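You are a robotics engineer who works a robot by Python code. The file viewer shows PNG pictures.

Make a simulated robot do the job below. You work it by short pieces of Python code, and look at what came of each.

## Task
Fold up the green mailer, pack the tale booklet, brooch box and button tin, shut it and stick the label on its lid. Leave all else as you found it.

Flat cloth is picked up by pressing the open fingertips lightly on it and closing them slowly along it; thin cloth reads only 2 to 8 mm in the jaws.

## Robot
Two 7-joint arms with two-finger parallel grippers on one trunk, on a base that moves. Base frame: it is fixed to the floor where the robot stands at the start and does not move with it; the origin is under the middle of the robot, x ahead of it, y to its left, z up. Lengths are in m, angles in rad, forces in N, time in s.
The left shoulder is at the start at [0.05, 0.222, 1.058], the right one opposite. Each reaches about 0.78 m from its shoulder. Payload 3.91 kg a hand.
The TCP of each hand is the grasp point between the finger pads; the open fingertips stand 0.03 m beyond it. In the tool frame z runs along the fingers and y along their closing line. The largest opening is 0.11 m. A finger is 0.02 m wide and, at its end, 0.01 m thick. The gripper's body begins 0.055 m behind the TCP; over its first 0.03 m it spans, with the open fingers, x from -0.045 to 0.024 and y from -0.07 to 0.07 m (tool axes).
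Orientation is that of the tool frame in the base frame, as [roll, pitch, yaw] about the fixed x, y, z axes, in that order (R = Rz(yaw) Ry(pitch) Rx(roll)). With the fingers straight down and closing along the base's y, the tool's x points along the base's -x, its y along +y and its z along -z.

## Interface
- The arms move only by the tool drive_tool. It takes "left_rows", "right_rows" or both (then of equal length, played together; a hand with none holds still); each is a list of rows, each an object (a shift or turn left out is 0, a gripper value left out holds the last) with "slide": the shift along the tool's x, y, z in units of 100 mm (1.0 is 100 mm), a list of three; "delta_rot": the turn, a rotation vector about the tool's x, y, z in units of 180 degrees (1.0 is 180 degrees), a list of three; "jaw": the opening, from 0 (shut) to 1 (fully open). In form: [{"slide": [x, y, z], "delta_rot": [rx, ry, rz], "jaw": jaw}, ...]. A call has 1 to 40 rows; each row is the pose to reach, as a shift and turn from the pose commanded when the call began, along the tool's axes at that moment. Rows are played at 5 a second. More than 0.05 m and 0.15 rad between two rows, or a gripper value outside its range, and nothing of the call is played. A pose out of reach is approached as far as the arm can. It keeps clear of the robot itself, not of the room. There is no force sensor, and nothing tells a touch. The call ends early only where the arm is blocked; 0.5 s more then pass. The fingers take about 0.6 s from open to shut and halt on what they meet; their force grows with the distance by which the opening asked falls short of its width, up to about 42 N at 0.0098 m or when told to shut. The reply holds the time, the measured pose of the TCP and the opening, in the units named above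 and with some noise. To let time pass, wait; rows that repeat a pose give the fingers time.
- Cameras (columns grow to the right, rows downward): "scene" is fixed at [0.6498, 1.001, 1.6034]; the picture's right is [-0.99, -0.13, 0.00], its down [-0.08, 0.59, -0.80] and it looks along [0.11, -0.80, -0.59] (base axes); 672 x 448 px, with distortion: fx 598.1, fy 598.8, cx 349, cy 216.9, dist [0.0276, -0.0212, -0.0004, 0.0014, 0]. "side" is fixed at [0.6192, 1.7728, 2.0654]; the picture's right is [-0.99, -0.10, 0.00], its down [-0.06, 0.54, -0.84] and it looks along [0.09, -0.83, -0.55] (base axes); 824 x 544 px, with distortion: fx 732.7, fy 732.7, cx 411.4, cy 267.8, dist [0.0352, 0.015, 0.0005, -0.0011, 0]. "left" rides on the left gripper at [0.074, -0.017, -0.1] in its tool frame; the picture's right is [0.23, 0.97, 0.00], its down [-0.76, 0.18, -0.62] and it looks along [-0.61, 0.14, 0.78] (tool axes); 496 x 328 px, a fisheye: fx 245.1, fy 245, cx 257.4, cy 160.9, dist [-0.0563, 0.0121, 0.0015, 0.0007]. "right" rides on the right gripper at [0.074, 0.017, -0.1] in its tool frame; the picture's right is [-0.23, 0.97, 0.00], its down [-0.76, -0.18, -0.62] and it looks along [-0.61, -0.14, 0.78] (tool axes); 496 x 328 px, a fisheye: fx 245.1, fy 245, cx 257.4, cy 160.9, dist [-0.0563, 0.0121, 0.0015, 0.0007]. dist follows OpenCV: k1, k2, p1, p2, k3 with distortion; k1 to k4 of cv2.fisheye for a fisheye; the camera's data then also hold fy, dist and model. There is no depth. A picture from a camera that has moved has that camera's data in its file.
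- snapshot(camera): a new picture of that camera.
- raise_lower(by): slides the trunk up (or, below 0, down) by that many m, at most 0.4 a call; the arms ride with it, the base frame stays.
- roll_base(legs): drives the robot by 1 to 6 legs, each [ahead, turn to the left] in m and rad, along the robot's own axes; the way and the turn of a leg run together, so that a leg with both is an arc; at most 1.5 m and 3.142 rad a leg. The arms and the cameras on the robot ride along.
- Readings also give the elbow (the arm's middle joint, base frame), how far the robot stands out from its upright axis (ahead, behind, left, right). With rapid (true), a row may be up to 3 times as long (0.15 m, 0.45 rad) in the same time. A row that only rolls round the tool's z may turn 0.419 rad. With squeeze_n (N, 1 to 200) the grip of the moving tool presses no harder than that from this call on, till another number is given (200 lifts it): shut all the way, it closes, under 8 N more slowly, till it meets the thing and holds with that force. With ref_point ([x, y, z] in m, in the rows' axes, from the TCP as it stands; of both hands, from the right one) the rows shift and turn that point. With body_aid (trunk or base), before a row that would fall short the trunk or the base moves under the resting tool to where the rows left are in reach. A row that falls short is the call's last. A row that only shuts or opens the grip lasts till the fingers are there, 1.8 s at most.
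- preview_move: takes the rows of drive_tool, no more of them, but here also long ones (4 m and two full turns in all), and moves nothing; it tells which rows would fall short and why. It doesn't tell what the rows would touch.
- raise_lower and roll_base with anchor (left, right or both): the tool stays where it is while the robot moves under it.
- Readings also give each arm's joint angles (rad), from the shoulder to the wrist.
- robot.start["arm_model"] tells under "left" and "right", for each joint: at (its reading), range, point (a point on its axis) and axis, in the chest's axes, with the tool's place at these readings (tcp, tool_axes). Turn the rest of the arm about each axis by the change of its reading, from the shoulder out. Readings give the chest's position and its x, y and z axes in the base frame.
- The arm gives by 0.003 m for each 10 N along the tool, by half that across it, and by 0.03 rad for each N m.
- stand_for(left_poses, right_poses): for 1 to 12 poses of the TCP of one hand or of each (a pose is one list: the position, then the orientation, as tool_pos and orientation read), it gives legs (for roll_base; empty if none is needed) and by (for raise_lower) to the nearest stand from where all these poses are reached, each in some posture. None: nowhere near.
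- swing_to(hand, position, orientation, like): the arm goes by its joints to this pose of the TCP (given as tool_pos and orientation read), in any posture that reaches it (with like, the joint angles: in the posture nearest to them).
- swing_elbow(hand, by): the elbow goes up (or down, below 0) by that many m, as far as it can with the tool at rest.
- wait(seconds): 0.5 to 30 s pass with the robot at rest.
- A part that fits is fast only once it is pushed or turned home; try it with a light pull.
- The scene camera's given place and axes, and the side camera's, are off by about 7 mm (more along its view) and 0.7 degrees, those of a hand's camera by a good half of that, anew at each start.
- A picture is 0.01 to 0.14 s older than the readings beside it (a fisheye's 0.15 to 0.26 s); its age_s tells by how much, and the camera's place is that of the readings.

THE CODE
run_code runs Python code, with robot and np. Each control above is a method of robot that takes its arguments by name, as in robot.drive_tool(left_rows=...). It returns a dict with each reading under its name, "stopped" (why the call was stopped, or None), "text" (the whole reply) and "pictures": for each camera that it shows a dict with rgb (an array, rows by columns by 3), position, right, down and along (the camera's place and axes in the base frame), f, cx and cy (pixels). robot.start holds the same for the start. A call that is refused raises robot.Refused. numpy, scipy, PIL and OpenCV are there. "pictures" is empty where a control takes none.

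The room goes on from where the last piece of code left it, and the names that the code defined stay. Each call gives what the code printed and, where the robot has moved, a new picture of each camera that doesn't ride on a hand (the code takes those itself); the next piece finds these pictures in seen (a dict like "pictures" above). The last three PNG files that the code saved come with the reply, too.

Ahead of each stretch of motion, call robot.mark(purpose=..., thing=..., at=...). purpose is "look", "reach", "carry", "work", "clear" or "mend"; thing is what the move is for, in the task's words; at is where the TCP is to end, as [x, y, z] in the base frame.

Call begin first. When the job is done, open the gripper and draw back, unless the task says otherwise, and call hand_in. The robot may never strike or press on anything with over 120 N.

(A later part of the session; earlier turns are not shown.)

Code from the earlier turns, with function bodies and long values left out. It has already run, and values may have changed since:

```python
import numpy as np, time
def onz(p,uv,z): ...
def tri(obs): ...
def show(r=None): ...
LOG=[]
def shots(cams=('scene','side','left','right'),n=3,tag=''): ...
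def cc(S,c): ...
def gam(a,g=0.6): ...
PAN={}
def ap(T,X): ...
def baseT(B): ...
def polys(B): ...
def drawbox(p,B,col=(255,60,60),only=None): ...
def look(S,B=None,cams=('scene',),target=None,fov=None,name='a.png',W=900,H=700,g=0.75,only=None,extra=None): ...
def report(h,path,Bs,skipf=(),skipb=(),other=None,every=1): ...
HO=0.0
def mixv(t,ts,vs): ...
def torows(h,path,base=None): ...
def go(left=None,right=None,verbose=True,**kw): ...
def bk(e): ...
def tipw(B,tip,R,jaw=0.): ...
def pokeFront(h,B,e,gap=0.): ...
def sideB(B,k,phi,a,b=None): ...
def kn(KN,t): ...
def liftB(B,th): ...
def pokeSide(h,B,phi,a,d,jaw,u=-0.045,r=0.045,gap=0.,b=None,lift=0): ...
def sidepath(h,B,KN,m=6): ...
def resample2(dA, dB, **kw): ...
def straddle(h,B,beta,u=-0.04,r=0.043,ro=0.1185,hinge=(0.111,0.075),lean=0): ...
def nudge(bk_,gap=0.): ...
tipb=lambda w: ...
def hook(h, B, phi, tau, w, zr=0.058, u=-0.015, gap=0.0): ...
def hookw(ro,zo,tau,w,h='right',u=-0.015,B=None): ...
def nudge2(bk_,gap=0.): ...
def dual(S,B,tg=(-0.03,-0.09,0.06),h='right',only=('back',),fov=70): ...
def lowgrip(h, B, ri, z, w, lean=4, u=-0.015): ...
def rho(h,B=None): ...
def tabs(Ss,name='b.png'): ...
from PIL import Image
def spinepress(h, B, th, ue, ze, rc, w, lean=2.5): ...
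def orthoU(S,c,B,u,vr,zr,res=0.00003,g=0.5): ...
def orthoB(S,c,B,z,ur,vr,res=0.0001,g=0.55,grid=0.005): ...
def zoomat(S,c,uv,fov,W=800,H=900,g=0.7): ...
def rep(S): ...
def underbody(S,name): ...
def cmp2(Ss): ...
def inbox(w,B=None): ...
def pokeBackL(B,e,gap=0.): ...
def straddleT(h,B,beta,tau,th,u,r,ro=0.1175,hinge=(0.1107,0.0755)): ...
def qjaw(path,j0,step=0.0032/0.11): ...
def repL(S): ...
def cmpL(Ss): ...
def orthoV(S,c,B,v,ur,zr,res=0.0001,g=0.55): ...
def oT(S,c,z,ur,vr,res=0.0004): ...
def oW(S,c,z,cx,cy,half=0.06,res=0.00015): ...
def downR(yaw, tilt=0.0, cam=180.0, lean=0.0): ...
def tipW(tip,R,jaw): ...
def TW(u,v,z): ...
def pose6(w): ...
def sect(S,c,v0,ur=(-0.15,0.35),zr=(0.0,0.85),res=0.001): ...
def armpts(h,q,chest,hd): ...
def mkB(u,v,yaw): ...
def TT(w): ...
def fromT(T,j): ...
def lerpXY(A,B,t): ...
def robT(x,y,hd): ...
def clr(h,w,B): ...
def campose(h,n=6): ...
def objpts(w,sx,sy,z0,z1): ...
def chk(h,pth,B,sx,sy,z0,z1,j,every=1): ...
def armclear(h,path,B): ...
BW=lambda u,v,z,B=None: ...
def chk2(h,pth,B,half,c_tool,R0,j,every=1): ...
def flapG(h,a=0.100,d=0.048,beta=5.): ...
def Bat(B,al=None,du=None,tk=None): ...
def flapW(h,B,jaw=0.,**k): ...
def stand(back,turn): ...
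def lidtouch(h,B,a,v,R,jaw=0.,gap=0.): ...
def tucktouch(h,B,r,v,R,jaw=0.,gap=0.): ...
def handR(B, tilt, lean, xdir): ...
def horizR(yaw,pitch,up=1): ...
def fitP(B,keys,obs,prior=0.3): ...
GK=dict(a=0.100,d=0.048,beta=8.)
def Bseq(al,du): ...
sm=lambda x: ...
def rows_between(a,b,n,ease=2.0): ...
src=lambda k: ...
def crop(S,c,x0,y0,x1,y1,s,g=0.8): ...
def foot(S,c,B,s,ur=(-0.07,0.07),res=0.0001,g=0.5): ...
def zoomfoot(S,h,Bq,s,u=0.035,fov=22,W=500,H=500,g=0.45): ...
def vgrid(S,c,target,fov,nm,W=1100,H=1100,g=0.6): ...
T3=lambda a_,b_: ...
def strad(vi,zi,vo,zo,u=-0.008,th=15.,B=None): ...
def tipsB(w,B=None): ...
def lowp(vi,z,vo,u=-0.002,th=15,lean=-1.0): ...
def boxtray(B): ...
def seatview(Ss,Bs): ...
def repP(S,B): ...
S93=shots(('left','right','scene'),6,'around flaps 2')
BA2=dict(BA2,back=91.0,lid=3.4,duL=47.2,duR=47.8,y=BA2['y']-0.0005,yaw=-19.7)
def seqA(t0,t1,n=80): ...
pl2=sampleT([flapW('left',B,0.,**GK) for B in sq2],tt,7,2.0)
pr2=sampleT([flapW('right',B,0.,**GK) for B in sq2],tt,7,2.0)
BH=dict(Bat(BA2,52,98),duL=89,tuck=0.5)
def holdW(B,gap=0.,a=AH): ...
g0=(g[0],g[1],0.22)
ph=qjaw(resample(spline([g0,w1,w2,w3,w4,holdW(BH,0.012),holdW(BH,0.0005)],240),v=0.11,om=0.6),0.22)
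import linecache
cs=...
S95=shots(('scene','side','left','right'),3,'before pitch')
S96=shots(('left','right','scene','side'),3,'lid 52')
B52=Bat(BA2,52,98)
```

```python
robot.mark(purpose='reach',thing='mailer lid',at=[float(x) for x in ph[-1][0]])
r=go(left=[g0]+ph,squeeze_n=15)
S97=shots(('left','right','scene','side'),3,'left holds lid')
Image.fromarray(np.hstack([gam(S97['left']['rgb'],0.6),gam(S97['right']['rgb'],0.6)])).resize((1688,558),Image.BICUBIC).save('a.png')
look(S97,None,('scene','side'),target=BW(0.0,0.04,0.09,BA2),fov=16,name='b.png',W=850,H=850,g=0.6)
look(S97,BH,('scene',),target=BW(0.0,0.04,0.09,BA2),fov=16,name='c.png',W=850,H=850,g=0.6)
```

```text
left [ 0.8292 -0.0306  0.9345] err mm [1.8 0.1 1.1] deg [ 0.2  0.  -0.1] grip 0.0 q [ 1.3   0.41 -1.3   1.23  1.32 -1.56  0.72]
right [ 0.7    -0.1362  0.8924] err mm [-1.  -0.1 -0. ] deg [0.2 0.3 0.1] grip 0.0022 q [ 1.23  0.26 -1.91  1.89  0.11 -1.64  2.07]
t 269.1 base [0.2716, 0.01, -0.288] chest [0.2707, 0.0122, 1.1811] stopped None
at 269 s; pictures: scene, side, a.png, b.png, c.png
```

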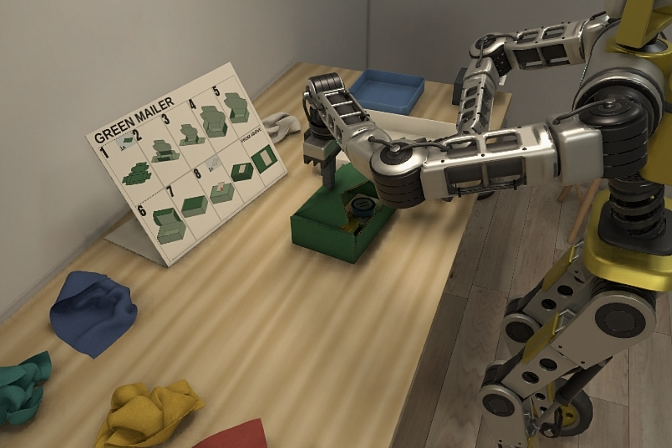

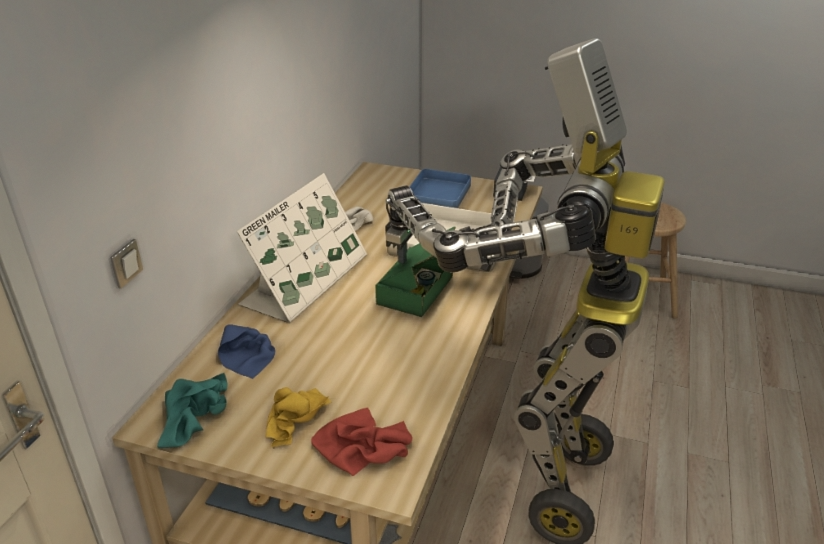

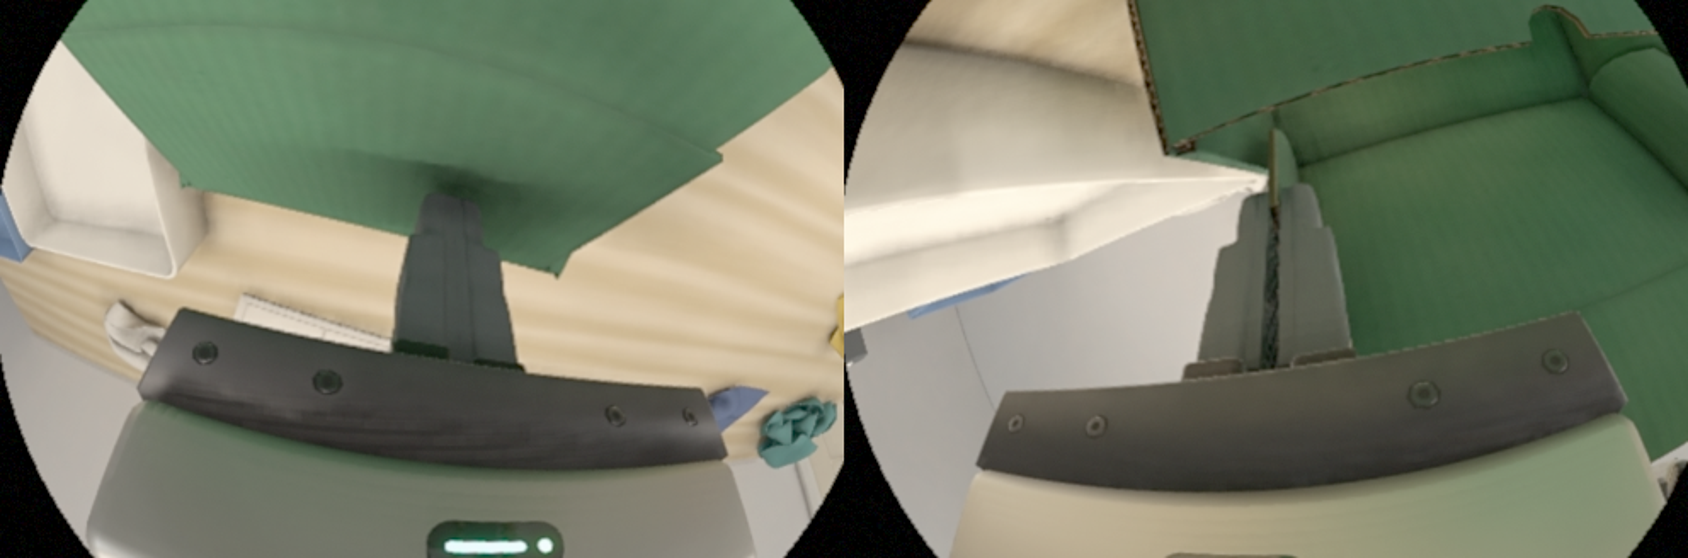

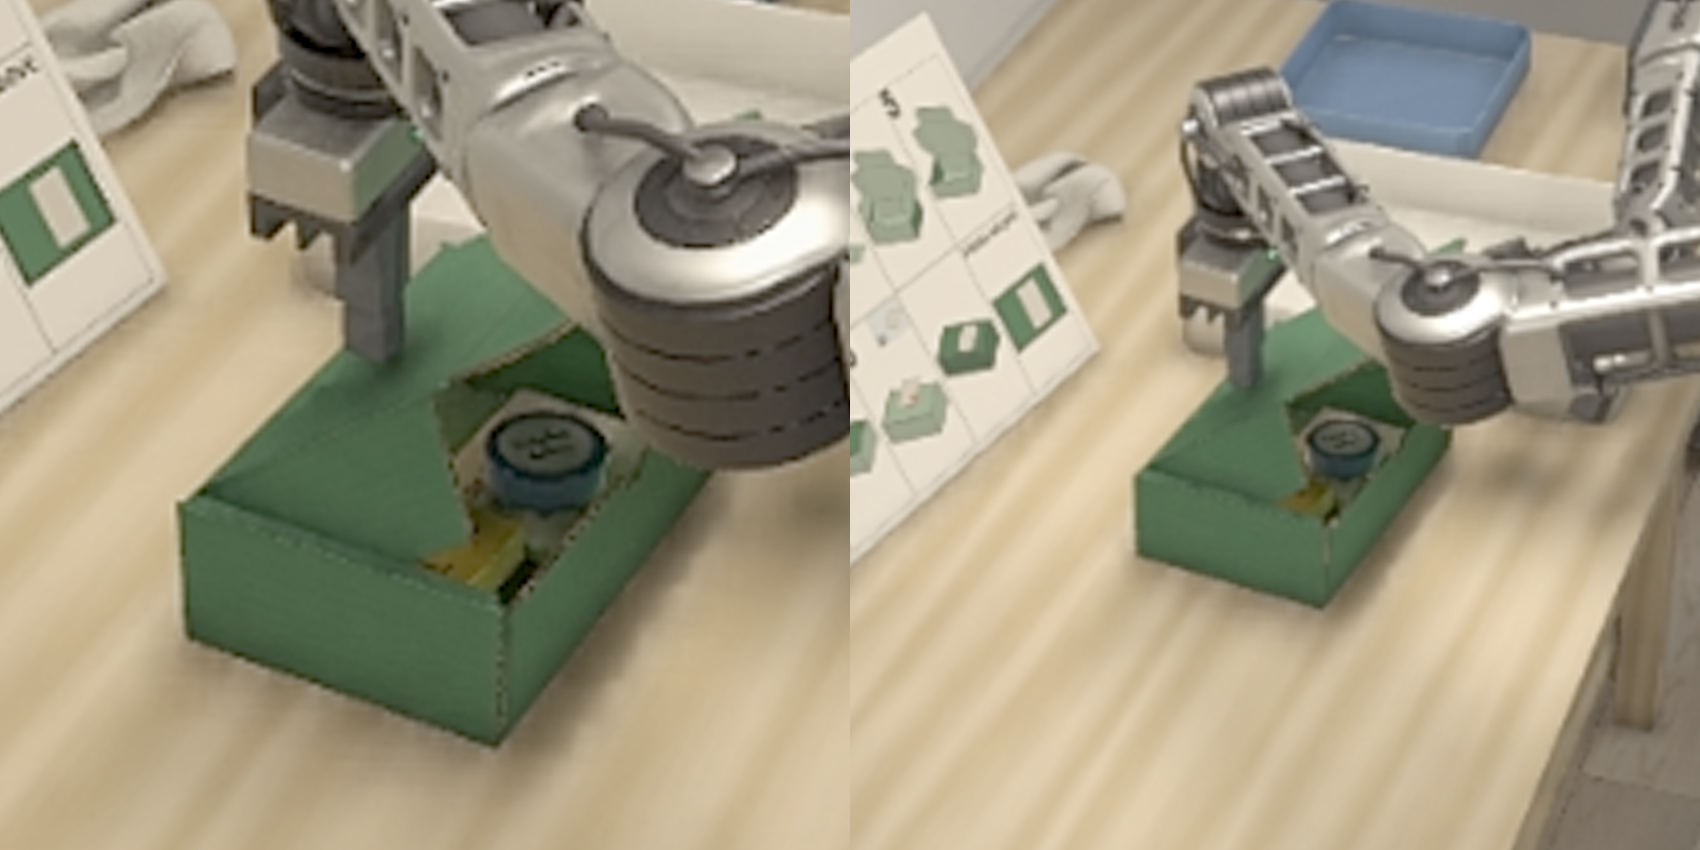

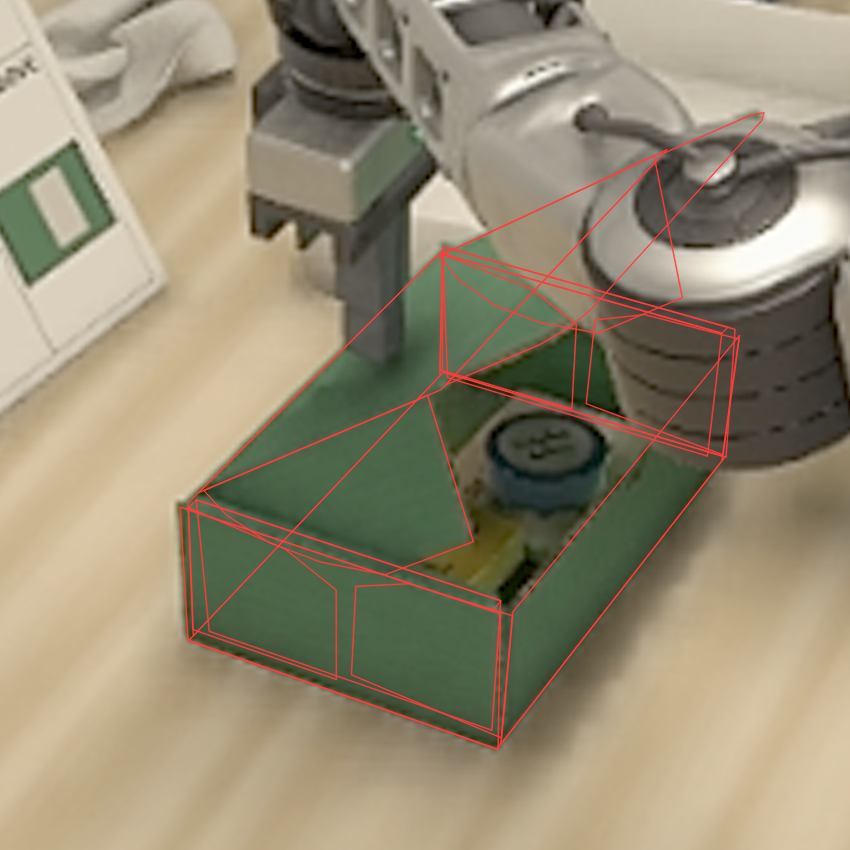

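```python
for i,S in enumerate(LOG[-22:]): print(len(LOG)-22+i,S['tag'],[c for c in S if c in('left','right','scene','side')])
ims=[orthoB(S93,'left',BA2,0.010,(-0.09,0.09),(-0.125,0.125),0.0003,0.55,0.01),orthoB(S93,'right',BA2,0.010,(-0.09,0.09),(-0.125,0.125),0.0003,0.55,0.01),orthoB(S97,'scene',BA2,0.010,(-0.09,0.09),(-0.125,0.125),0.0003,0.55,0.01)]
Image.fromarray(np.hstack(ims)).save('a.png')
L_=vgrid(S97,'left',BW(0.01,0.02,0.11,BA2),100,'b.png',1100,1100)
```

```text
80 prepinch after roll ['left', 'right', 'scene', 'side']
81 around flaps ['left', 'right']
82 flaps folded ['left', 'right', 'scene']
83 left wall popped ['left', 'right', 'scene', 'side']
84 lid back ['left', 'right', 'scene', 'side']
85 nudged brooch ['left', 'right', 'scene']
86 wall up, panel 32 ['left', 'right', 'scene']
87 check jaw ['left']
88 panel 50 ['left', 'right']
89 low pinch 2 ['left', 'right']
90 eased ['left', 'right']
91 light pinch ['left', 'right']
92 light pinch b ['left', 'right', 'scene', 'side']
93 light pinch c ['left', 'right', 'scene']
94 palm press ['left', 'right']
95 palm press2 ['left', 'right']
96 left released ['left', 'right', 'scene', 'side']
97 around flaps 2 ['left', 'right', 'scene']
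98 flaps entering ['left', 'right', 'scene']
99 before pitch ['scene', 'side', 'left', 'right']
100 lid 52 ['left', 'right', 'scene', 'side']
101 left holds lid ['left', 'right', 'scene', 'side']
at 269 s; pictures: a.png, b.png
```

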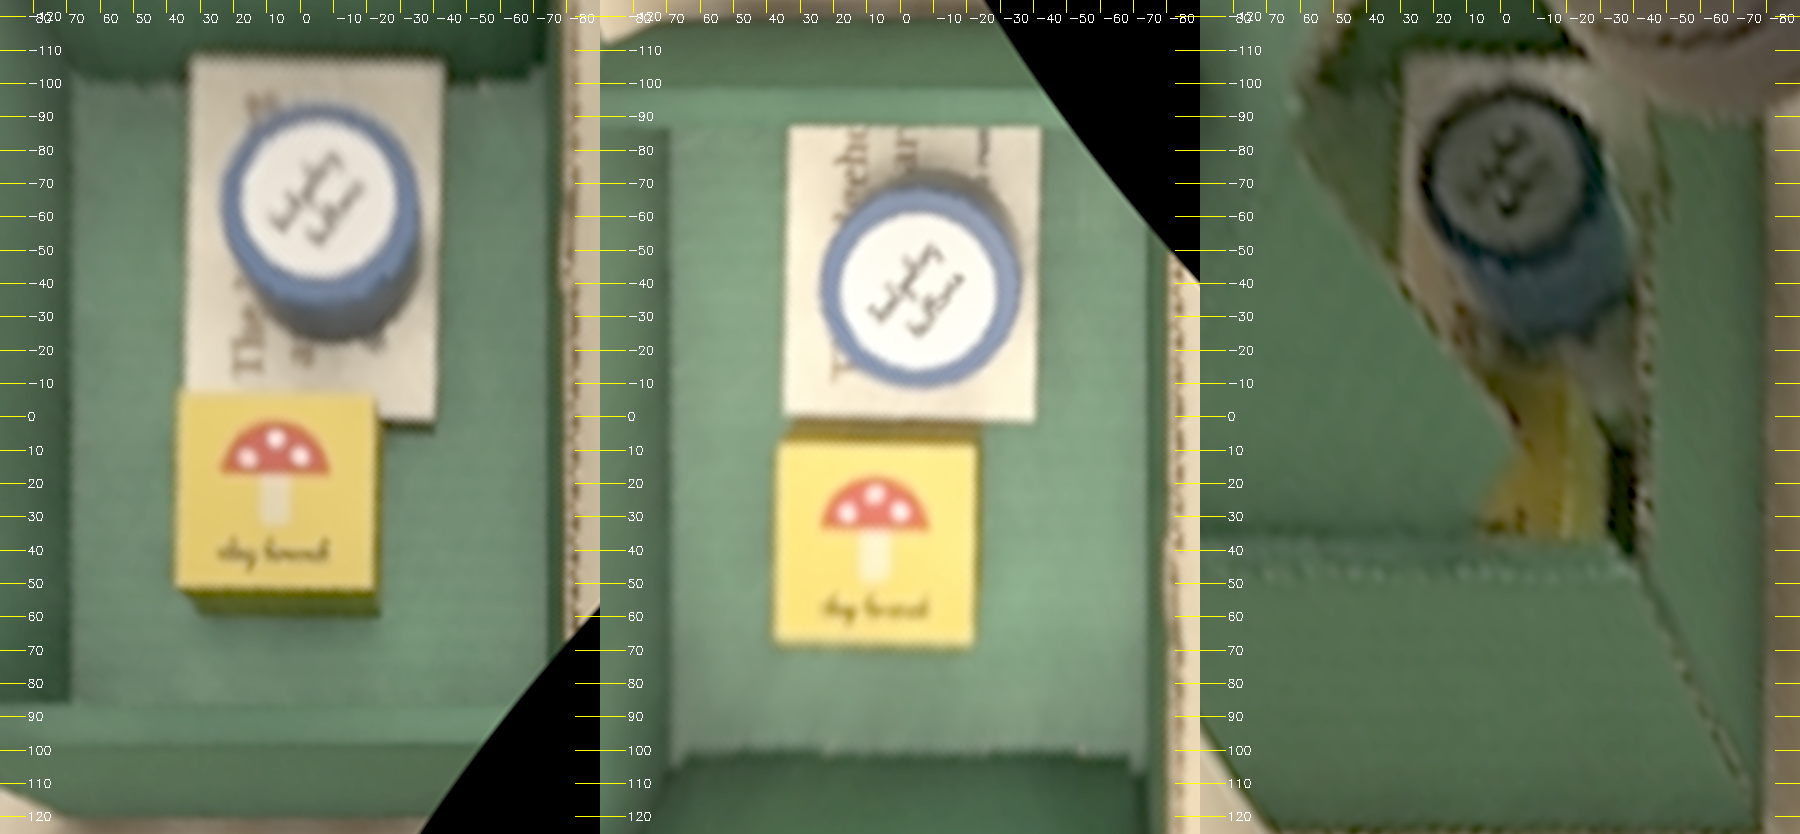

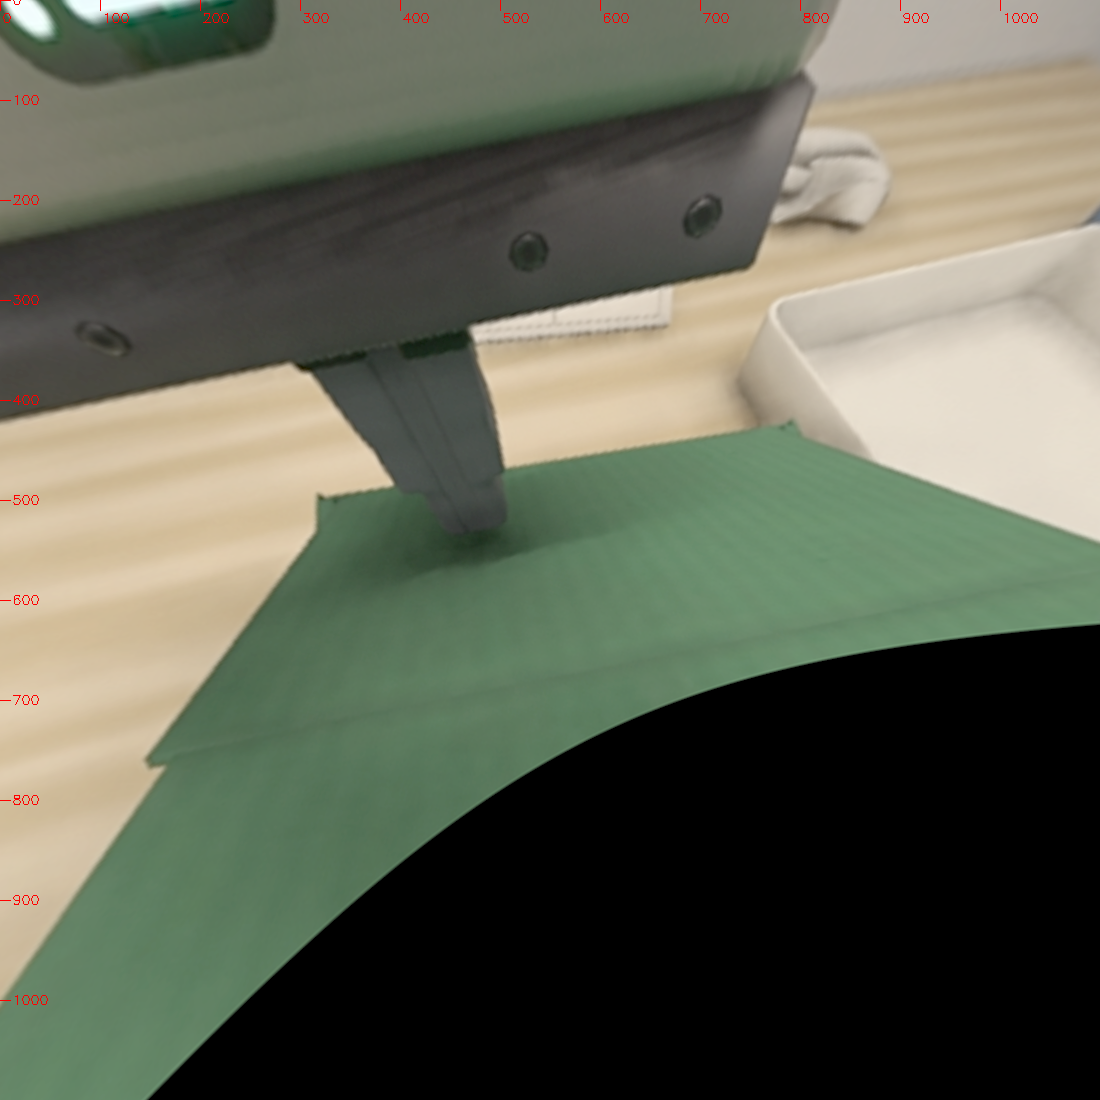

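```python
print(HO)
Ti=np.linalg.inv(baseT(BA2))
for al in (85,88,90,92):
    Bc=Bat(BA2,al,90,90); P_=polys(Bc)
    print(al,'duR',(ap(Ti,P_['duR'])*1e3).round(1)[[3,4,5]].tolist(),'lid',(ap(Ti,P_['lid'])*1e3).round(1)[:2].tolist(),'tuck',(ap(Ti,P_['tuck'])*1e3).round(1)[[0,3]].tolist())
print((ap(Ti,P_['front'])*1e3).round(1).tolist(),(ap(Ti,P_['spR'])*1e3).round(1).tolist(),(ap(Ti,P_['inR'])*1e3).round(1).tolist())
L2=L_.copy(); L2['rgb']=L_['rgb'].copy(); drawbox(L2,BH,only=('lid','tuck','back','spL','spR')); Image.fromarray(L2['rgb']).save('a.png')
# booklet corner heights
Lv=vgrid(S93,'left',BW(0.0,-0.04,0.01,BA2),40,'b.png',1000,1000); Rv=vgrid(S93,'right',BW(0.0,-0.04,0.01,BA2),40,'c.png',1000,1000)
```

```text
0.0
85 duR [[31.3, -104.5, 27.4], [3.1, -104.5, 14.8], [-47.8, -104.5, 19.3]] lid [[72.8, -104.5, 71.5], [-71.7, -104.5, 84.1]] tuck [[-71.7, -101.0, 84.1], [-77.4, -82.0, 19.4]]
88 duR [[33.6, -104.5, 25.3], [6.1, -104.5, 11.3], [-44.9, -104.5, 13.1]] lid [[72.8, -104.5, 71.5], [-72.2, -104.5, 76.5]] tuck [[-72.2, -101.0, 76.5], [-74.4, -82.0, 11.6]]
90 duR [[35.3, -104.5, 24.0], [8.3, -104.5, 9.0], [-42.7, -104.5, 9.0]] lid [[72.8, -104.5, 71.5], [-72.2, -104.5, 71.5]] tuck [[-72.2, -101.0, 71.5], [-72.2, -82.0, 6.5]]
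92 duR [[36.9, -104.5, 22.7], [10.5, -104.5, 6.8], [-40.5, -104.5, 5.0]] lid [[72.8, -104.5, 71.5], [-72.2, -104.5, 66.4]] tuck [[-72.2, -101.0, 66.4], [-69.9, -82.0, 1.5]]
[[-74.0, -112.5, 0.0], [-78.2, -112.5, 70.9], [-78.2, 112.5, 70.9], [-74.0, 112.5, 0.0]] [[-71.0, -116.0, 71.0], [-71.0, -109.1, 71.9], [71.0, -109.1, 71.9], [71.0, -116.0, 71.0]] [[-71.0, -109.1, 71.9], [-68.0, -109.1, 2.9], [68.0, -109.1, 2.9], [71.0, -109.1, 71.9]]
at 269 s; pictures: a.png, b.png, c.png
```

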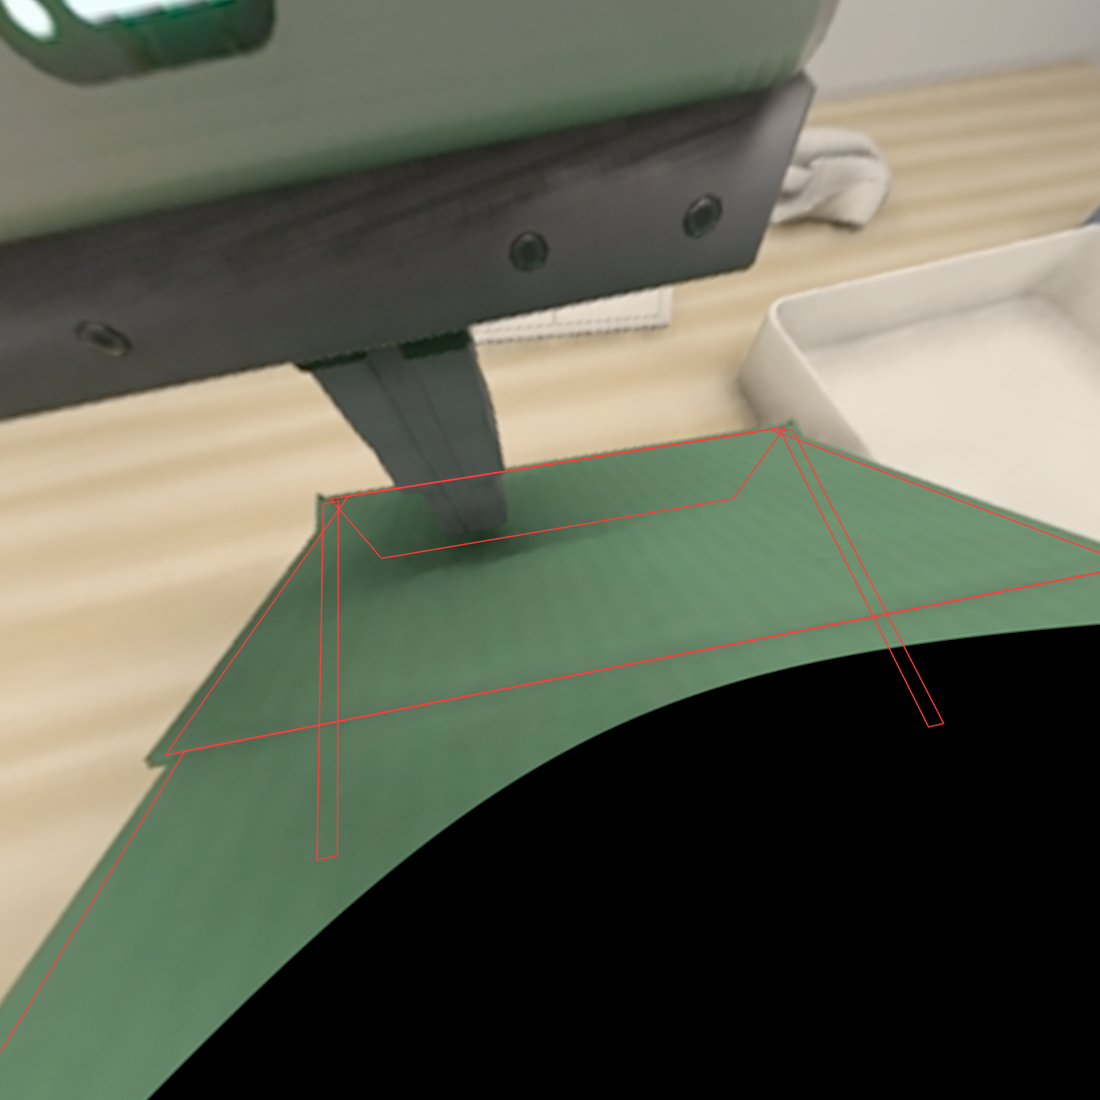

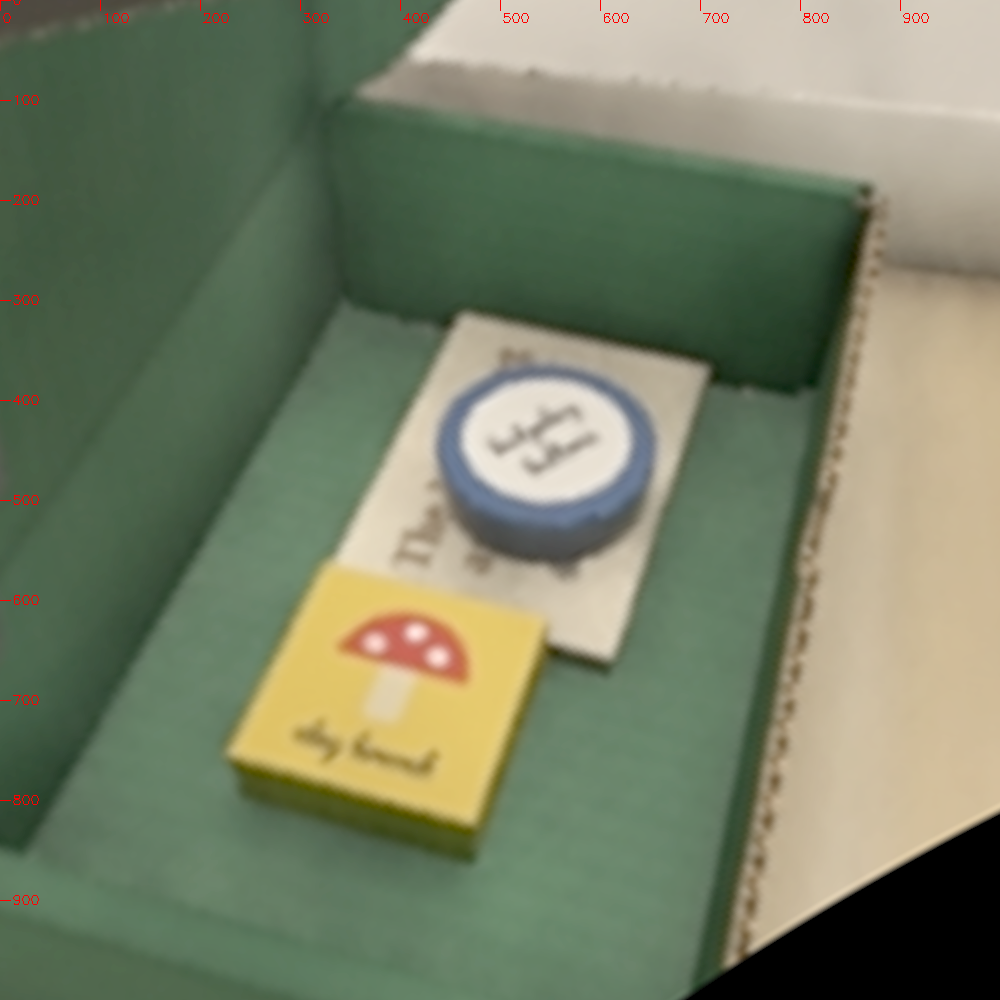

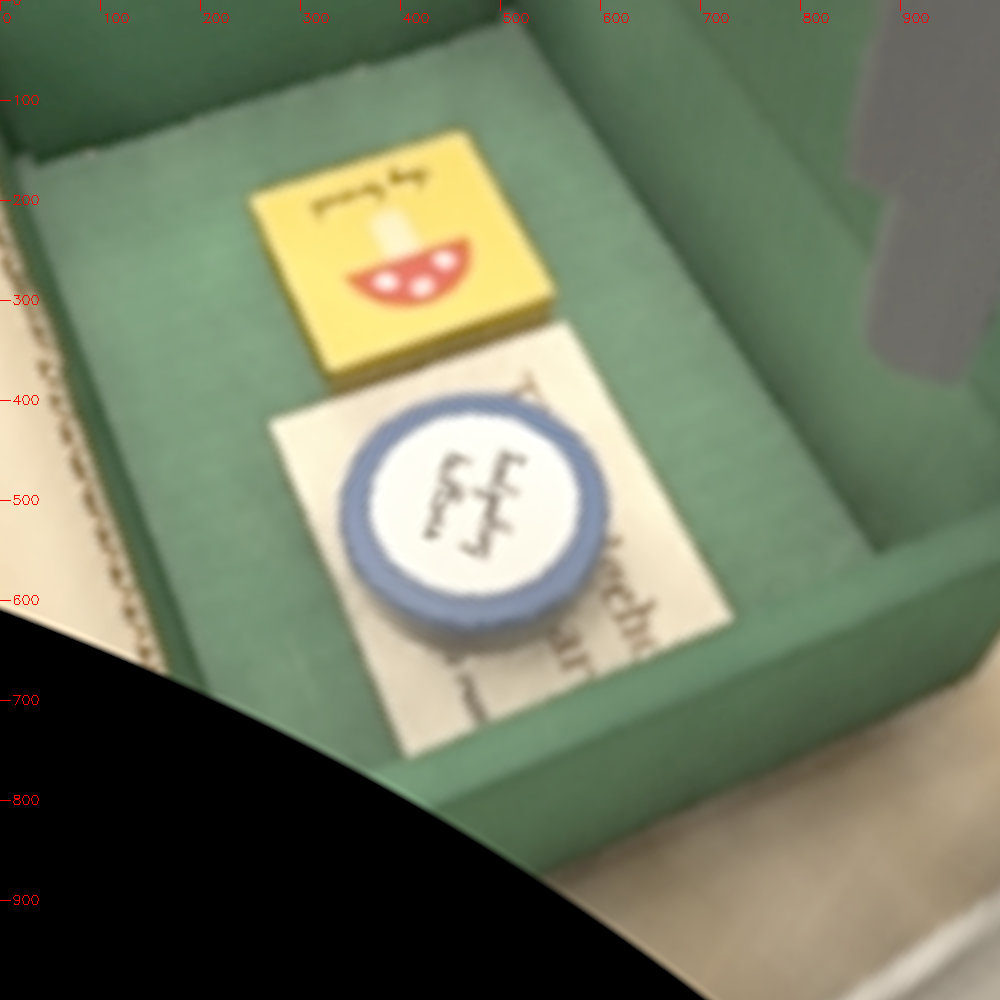

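```python
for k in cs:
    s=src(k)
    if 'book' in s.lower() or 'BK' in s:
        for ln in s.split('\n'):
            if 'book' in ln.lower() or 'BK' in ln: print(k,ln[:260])
for i,S in enumerate(LOG): print(i,S['tag'],end='; ')
```

```text
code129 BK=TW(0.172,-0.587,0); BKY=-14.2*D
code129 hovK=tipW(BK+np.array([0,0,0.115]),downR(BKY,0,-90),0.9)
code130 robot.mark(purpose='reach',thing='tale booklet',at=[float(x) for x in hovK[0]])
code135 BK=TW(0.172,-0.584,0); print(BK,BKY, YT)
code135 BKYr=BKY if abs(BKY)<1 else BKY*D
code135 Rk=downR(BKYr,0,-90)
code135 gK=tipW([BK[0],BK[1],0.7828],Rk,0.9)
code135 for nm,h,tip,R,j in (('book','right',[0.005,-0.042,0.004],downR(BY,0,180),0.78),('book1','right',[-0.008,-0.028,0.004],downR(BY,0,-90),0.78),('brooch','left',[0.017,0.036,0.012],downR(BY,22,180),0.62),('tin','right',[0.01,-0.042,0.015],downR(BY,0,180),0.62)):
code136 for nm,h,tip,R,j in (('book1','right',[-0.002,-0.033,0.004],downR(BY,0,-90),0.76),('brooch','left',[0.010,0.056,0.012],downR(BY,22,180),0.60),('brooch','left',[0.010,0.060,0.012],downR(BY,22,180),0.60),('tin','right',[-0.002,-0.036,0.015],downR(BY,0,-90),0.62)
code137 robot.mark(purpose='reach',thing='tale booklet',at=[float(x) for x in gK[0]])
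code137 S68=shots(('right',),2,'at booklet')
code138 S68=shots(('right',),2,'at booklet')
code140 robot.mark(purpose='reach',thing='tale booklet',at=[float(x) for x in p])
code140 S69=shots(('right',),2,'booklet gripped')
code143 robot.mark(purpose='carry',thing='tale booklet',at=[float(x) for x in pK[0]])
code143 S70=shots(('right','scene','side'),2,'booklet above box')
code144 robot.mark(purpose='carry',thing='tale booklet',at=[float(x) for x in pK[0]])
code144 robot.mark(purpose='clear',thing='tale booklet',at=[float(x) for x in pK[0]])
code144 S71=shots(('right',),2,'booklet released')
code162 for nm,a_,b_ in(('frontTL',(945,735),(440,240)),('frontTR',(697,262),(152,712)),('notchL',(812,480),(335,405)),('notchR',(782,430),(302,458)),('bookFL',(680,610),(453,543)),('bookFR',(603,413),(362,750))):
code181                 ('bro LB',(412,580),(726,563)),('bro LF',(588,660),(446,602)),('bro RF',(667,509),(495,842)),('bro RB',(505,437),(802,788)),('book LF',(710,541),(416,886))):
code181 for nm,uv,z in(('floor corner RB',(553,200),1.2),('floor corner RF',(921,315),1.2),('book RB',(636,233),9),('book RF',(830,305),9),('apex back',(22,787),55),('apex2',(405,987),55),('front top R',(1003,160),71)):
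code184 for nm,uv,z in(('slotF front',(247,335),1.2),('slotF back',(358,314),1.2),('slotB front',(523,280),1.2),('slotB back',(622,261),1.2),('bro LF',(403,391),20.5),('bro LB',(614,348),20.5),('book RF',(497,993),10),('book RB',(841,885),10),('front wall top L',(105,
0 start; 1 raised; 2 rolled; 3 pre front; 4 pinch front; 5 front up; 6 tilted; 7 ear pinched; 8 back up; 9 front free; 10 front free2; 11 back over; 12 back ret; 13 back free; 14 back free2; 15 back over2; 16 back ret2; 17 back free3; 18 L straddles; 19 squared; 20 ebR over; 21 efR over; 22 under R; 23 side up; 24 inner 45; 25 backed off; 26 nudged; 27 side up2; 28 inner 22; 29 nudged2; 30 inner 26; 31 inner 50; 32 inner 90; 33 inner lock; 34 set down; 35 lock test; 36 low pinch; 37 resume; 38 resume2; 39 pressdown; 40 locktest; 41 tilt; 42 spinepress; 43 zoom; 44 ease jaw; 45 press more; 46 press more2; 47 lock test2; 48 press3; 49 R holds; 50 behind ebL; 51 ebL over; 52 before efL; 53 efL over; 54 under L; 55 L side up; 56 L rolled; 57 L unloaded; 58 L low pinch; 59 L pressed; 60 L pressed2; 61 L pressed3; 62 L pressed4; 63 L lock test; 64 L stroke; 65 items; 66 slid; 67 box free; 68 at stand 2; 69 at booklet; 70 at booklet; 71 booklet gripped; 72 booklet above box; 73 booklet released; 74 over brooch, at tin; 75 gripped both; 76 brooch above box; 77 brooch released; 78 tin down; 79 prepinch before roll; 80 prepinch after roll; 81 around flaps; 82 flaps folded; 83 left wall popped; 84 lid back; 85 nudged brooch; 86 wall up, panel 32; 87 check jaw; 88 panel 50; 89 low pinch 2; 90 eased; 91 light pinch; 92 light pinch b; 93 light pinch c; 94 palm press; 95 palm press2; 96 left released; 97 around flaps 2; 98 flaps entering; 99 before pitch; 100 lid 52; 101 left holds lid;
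at 269 s; pictures: none, as the robot has not moved
```

```python
def orthoS(S,c,z,ur,vr,res=0.0002): return orthoB(S,c,BA2,z,ur,vr,res,0.55,0.005)
ims=[]
for i in (84,85,96,97):
    S=LOG[i]
    for c in('left','right'):
        pc=ap(np.linalg.inv(baseT(BA2)),cc(S,c)['position'])[0]; print(i,S['tag'],c,(pc*1e3).round())
Image.fromarray(np.hstack([gam(LOG[i][c]['rgb'],0.6) for i,c in((73,'right'),(78,'right'),(85,'right'))])).save('a.png')
Image.fromarray(np.vstack([np.hstack([gam(LOG[i][c]['rgb'],0.6) for c in('left','right')]) for i in(84,96,97)])).save('b.png')
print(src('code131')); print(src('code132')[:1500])
```

```text
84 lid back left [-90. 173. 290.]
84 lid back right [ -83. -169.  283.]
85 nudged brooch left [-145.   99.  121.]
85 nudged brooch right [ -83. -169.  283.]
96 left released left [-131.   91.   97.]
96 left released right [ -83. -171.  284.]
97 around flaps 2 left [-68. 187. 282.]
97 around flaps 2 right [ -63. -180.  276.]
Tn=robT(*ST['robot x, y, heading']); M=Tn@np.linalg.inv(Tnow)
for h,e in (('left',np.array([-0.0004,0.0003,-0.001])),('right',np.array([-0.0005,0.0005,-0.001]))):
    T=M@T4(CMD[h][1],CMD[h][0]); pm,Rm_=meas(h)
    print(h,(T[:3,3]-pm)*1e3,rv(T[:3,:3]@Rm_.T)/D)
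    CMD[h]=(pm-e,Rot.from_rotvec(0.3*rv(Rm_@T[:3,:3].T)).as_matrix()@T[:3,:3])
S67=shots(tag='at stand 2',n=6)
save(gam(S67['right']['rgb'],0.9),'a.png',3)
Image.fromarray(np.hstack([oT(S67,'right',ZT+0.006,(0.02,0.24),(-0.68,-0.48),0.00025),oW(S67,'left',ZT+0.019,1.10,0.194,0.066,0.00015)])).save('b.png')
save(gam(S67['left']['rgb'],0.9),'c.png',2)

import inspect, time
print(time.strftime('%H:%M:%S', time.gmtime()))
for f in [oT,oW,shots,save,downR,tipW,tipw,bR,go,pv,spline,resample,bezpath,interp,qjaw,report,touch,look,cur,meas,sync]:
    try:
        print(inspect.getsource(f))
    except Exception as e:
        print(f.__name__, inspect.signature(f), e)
at 269 s; pictures: a.png, b.png
```

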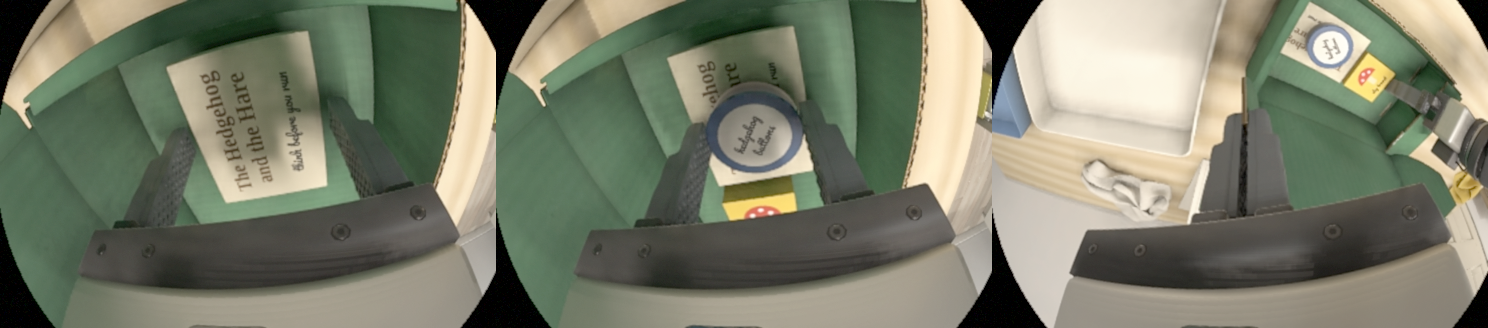

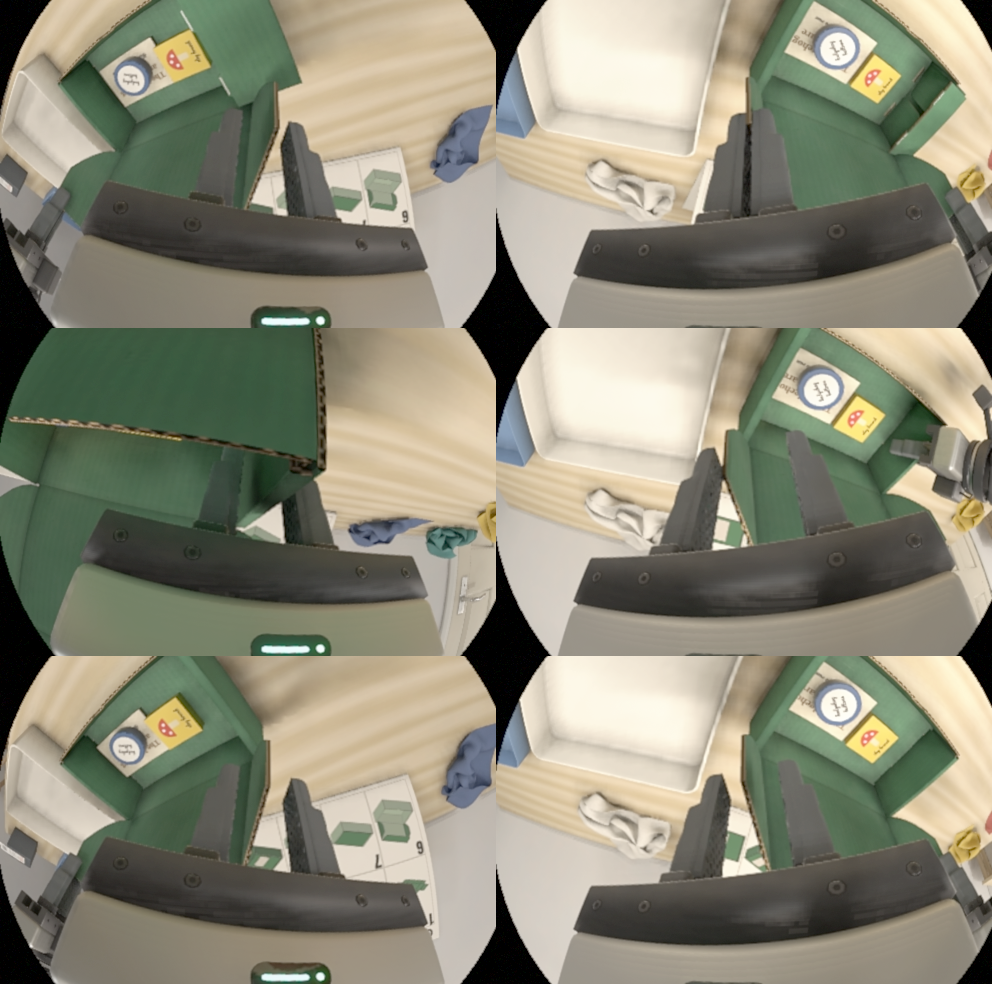

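```python
print(LOG[71]['st']['right_grip_width'])
p=cc(LOG[73],'right')
uv=np.array([(167,67),(307,31),(327,186),(225,203)],float)
for z in (0.007,0.009,0.011):
    X=onz(p,uv,BA2['z']+z); print(z,[round(float(np.linalg.norm(X[i]-X[(i+1)%4])*1e3),1) for i in range(4)])
Ti=np.linalg.inv(baseT(BA2))
for nm,a_,b_ in (('bookLF',(611,660),(268,423)),):
    X,e=tri([(Lv,np.array(a_,float)),(Rv,np.array(b_,float))]); print(nm,(ap(Ti,X)*1e3).round(1),e)
for nm,uvv in(('RB',(462,310)),('RF',(712,366)),('LF',(611,660)),('wall bottom back',(348,300)),('wall bottom f',(790,392)),('wall bottom b2',(440,322))):
    print(nm,[ (ap(Ti,onz(Lv,np.array([uvv],float),BA2['z']+z))[0]*1e3).round(1).tolist() for z in (0.00115,0.007,0.009,0.011)])
for nm,uvv in(('LF',(268,423)),('LB',(567,319))):
    print(nm,[ (ap(Ti,onz(Rv,np.array([uvv],float),BA2['z']+z))[0]*1e3).round(1).tolist() for z in (0.00115,0.007,0.009,0.011)])
look(S97,None,('scene','side'),target=BW(0.0,-0.09,0.02,BA2),fov=6,name='a.png',W=850,H=850,g=0.5)
vgrid(S93,'left',BW(-0.01,-0.10,0.01,BA2),16,'b.png',1000,1000,g=0.5);
```

```text
0.0734
0.007 [77.6, 111.4, 79.1, 110.8]
0.009 [76.4, 109.7, 77.9, 109.0]
0.011 [75.2, 107.9, 76.6, 107.3]
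bookLF [[-40.2   0.9  10.1]] [array([1. , 0.3]), array([ 1. , -0.4])]
RB [[35.8, -118.3, 1.1], [33.6, -111.9, 7.0], [32.9, -109.7, 9.0], [32.1, -107.6, 11.0]]
RF [[-42.8, -115.8, 1.1], [-43.3, -109.5, 7.0], [-43.5, -107.4, 9.0], [-43.7, -105.2, 11.0]]
LF [[-39.0, -5.3, 1.1], [-39.6, -1.3, 7.0], [-39.8, 0.1, 9.0], [-40.0, 1.5, 11.0]]
wall bottom back [[71.1, -112.5, 1.1], [68.2, -106.3, 7.0], [67.2, -104.2, 9.0], [66.2, -102.0, 11.0]]
wall bottom f [[-66.6, -111.5, 1.1], [-66.6, -105.3, 7.0], [-66.6, -103.2, 9.0], [-66.6, -101.1, 11.0]]
wall bottom b2 [[40.5, -111.1, 1.1], [38.3, -104.9, 7.0], [37.5, -102.8, 9.0], [36.7, -100.6, 11.0]]
LF [[-39.6, 6.9, 1.1], [-40.2, 2.9, 7.0], [-40.3, 1.6, 9.0], [-40.5, 0.2, 11.0]]
LB [[39.0, 5.4, 1.1], [36.8, 1.4, 7.0], [36.1, 0.1, 9.0], [35.3, -1.3, 11.0]]
at 269 s; pictures: a.png, b.png
```

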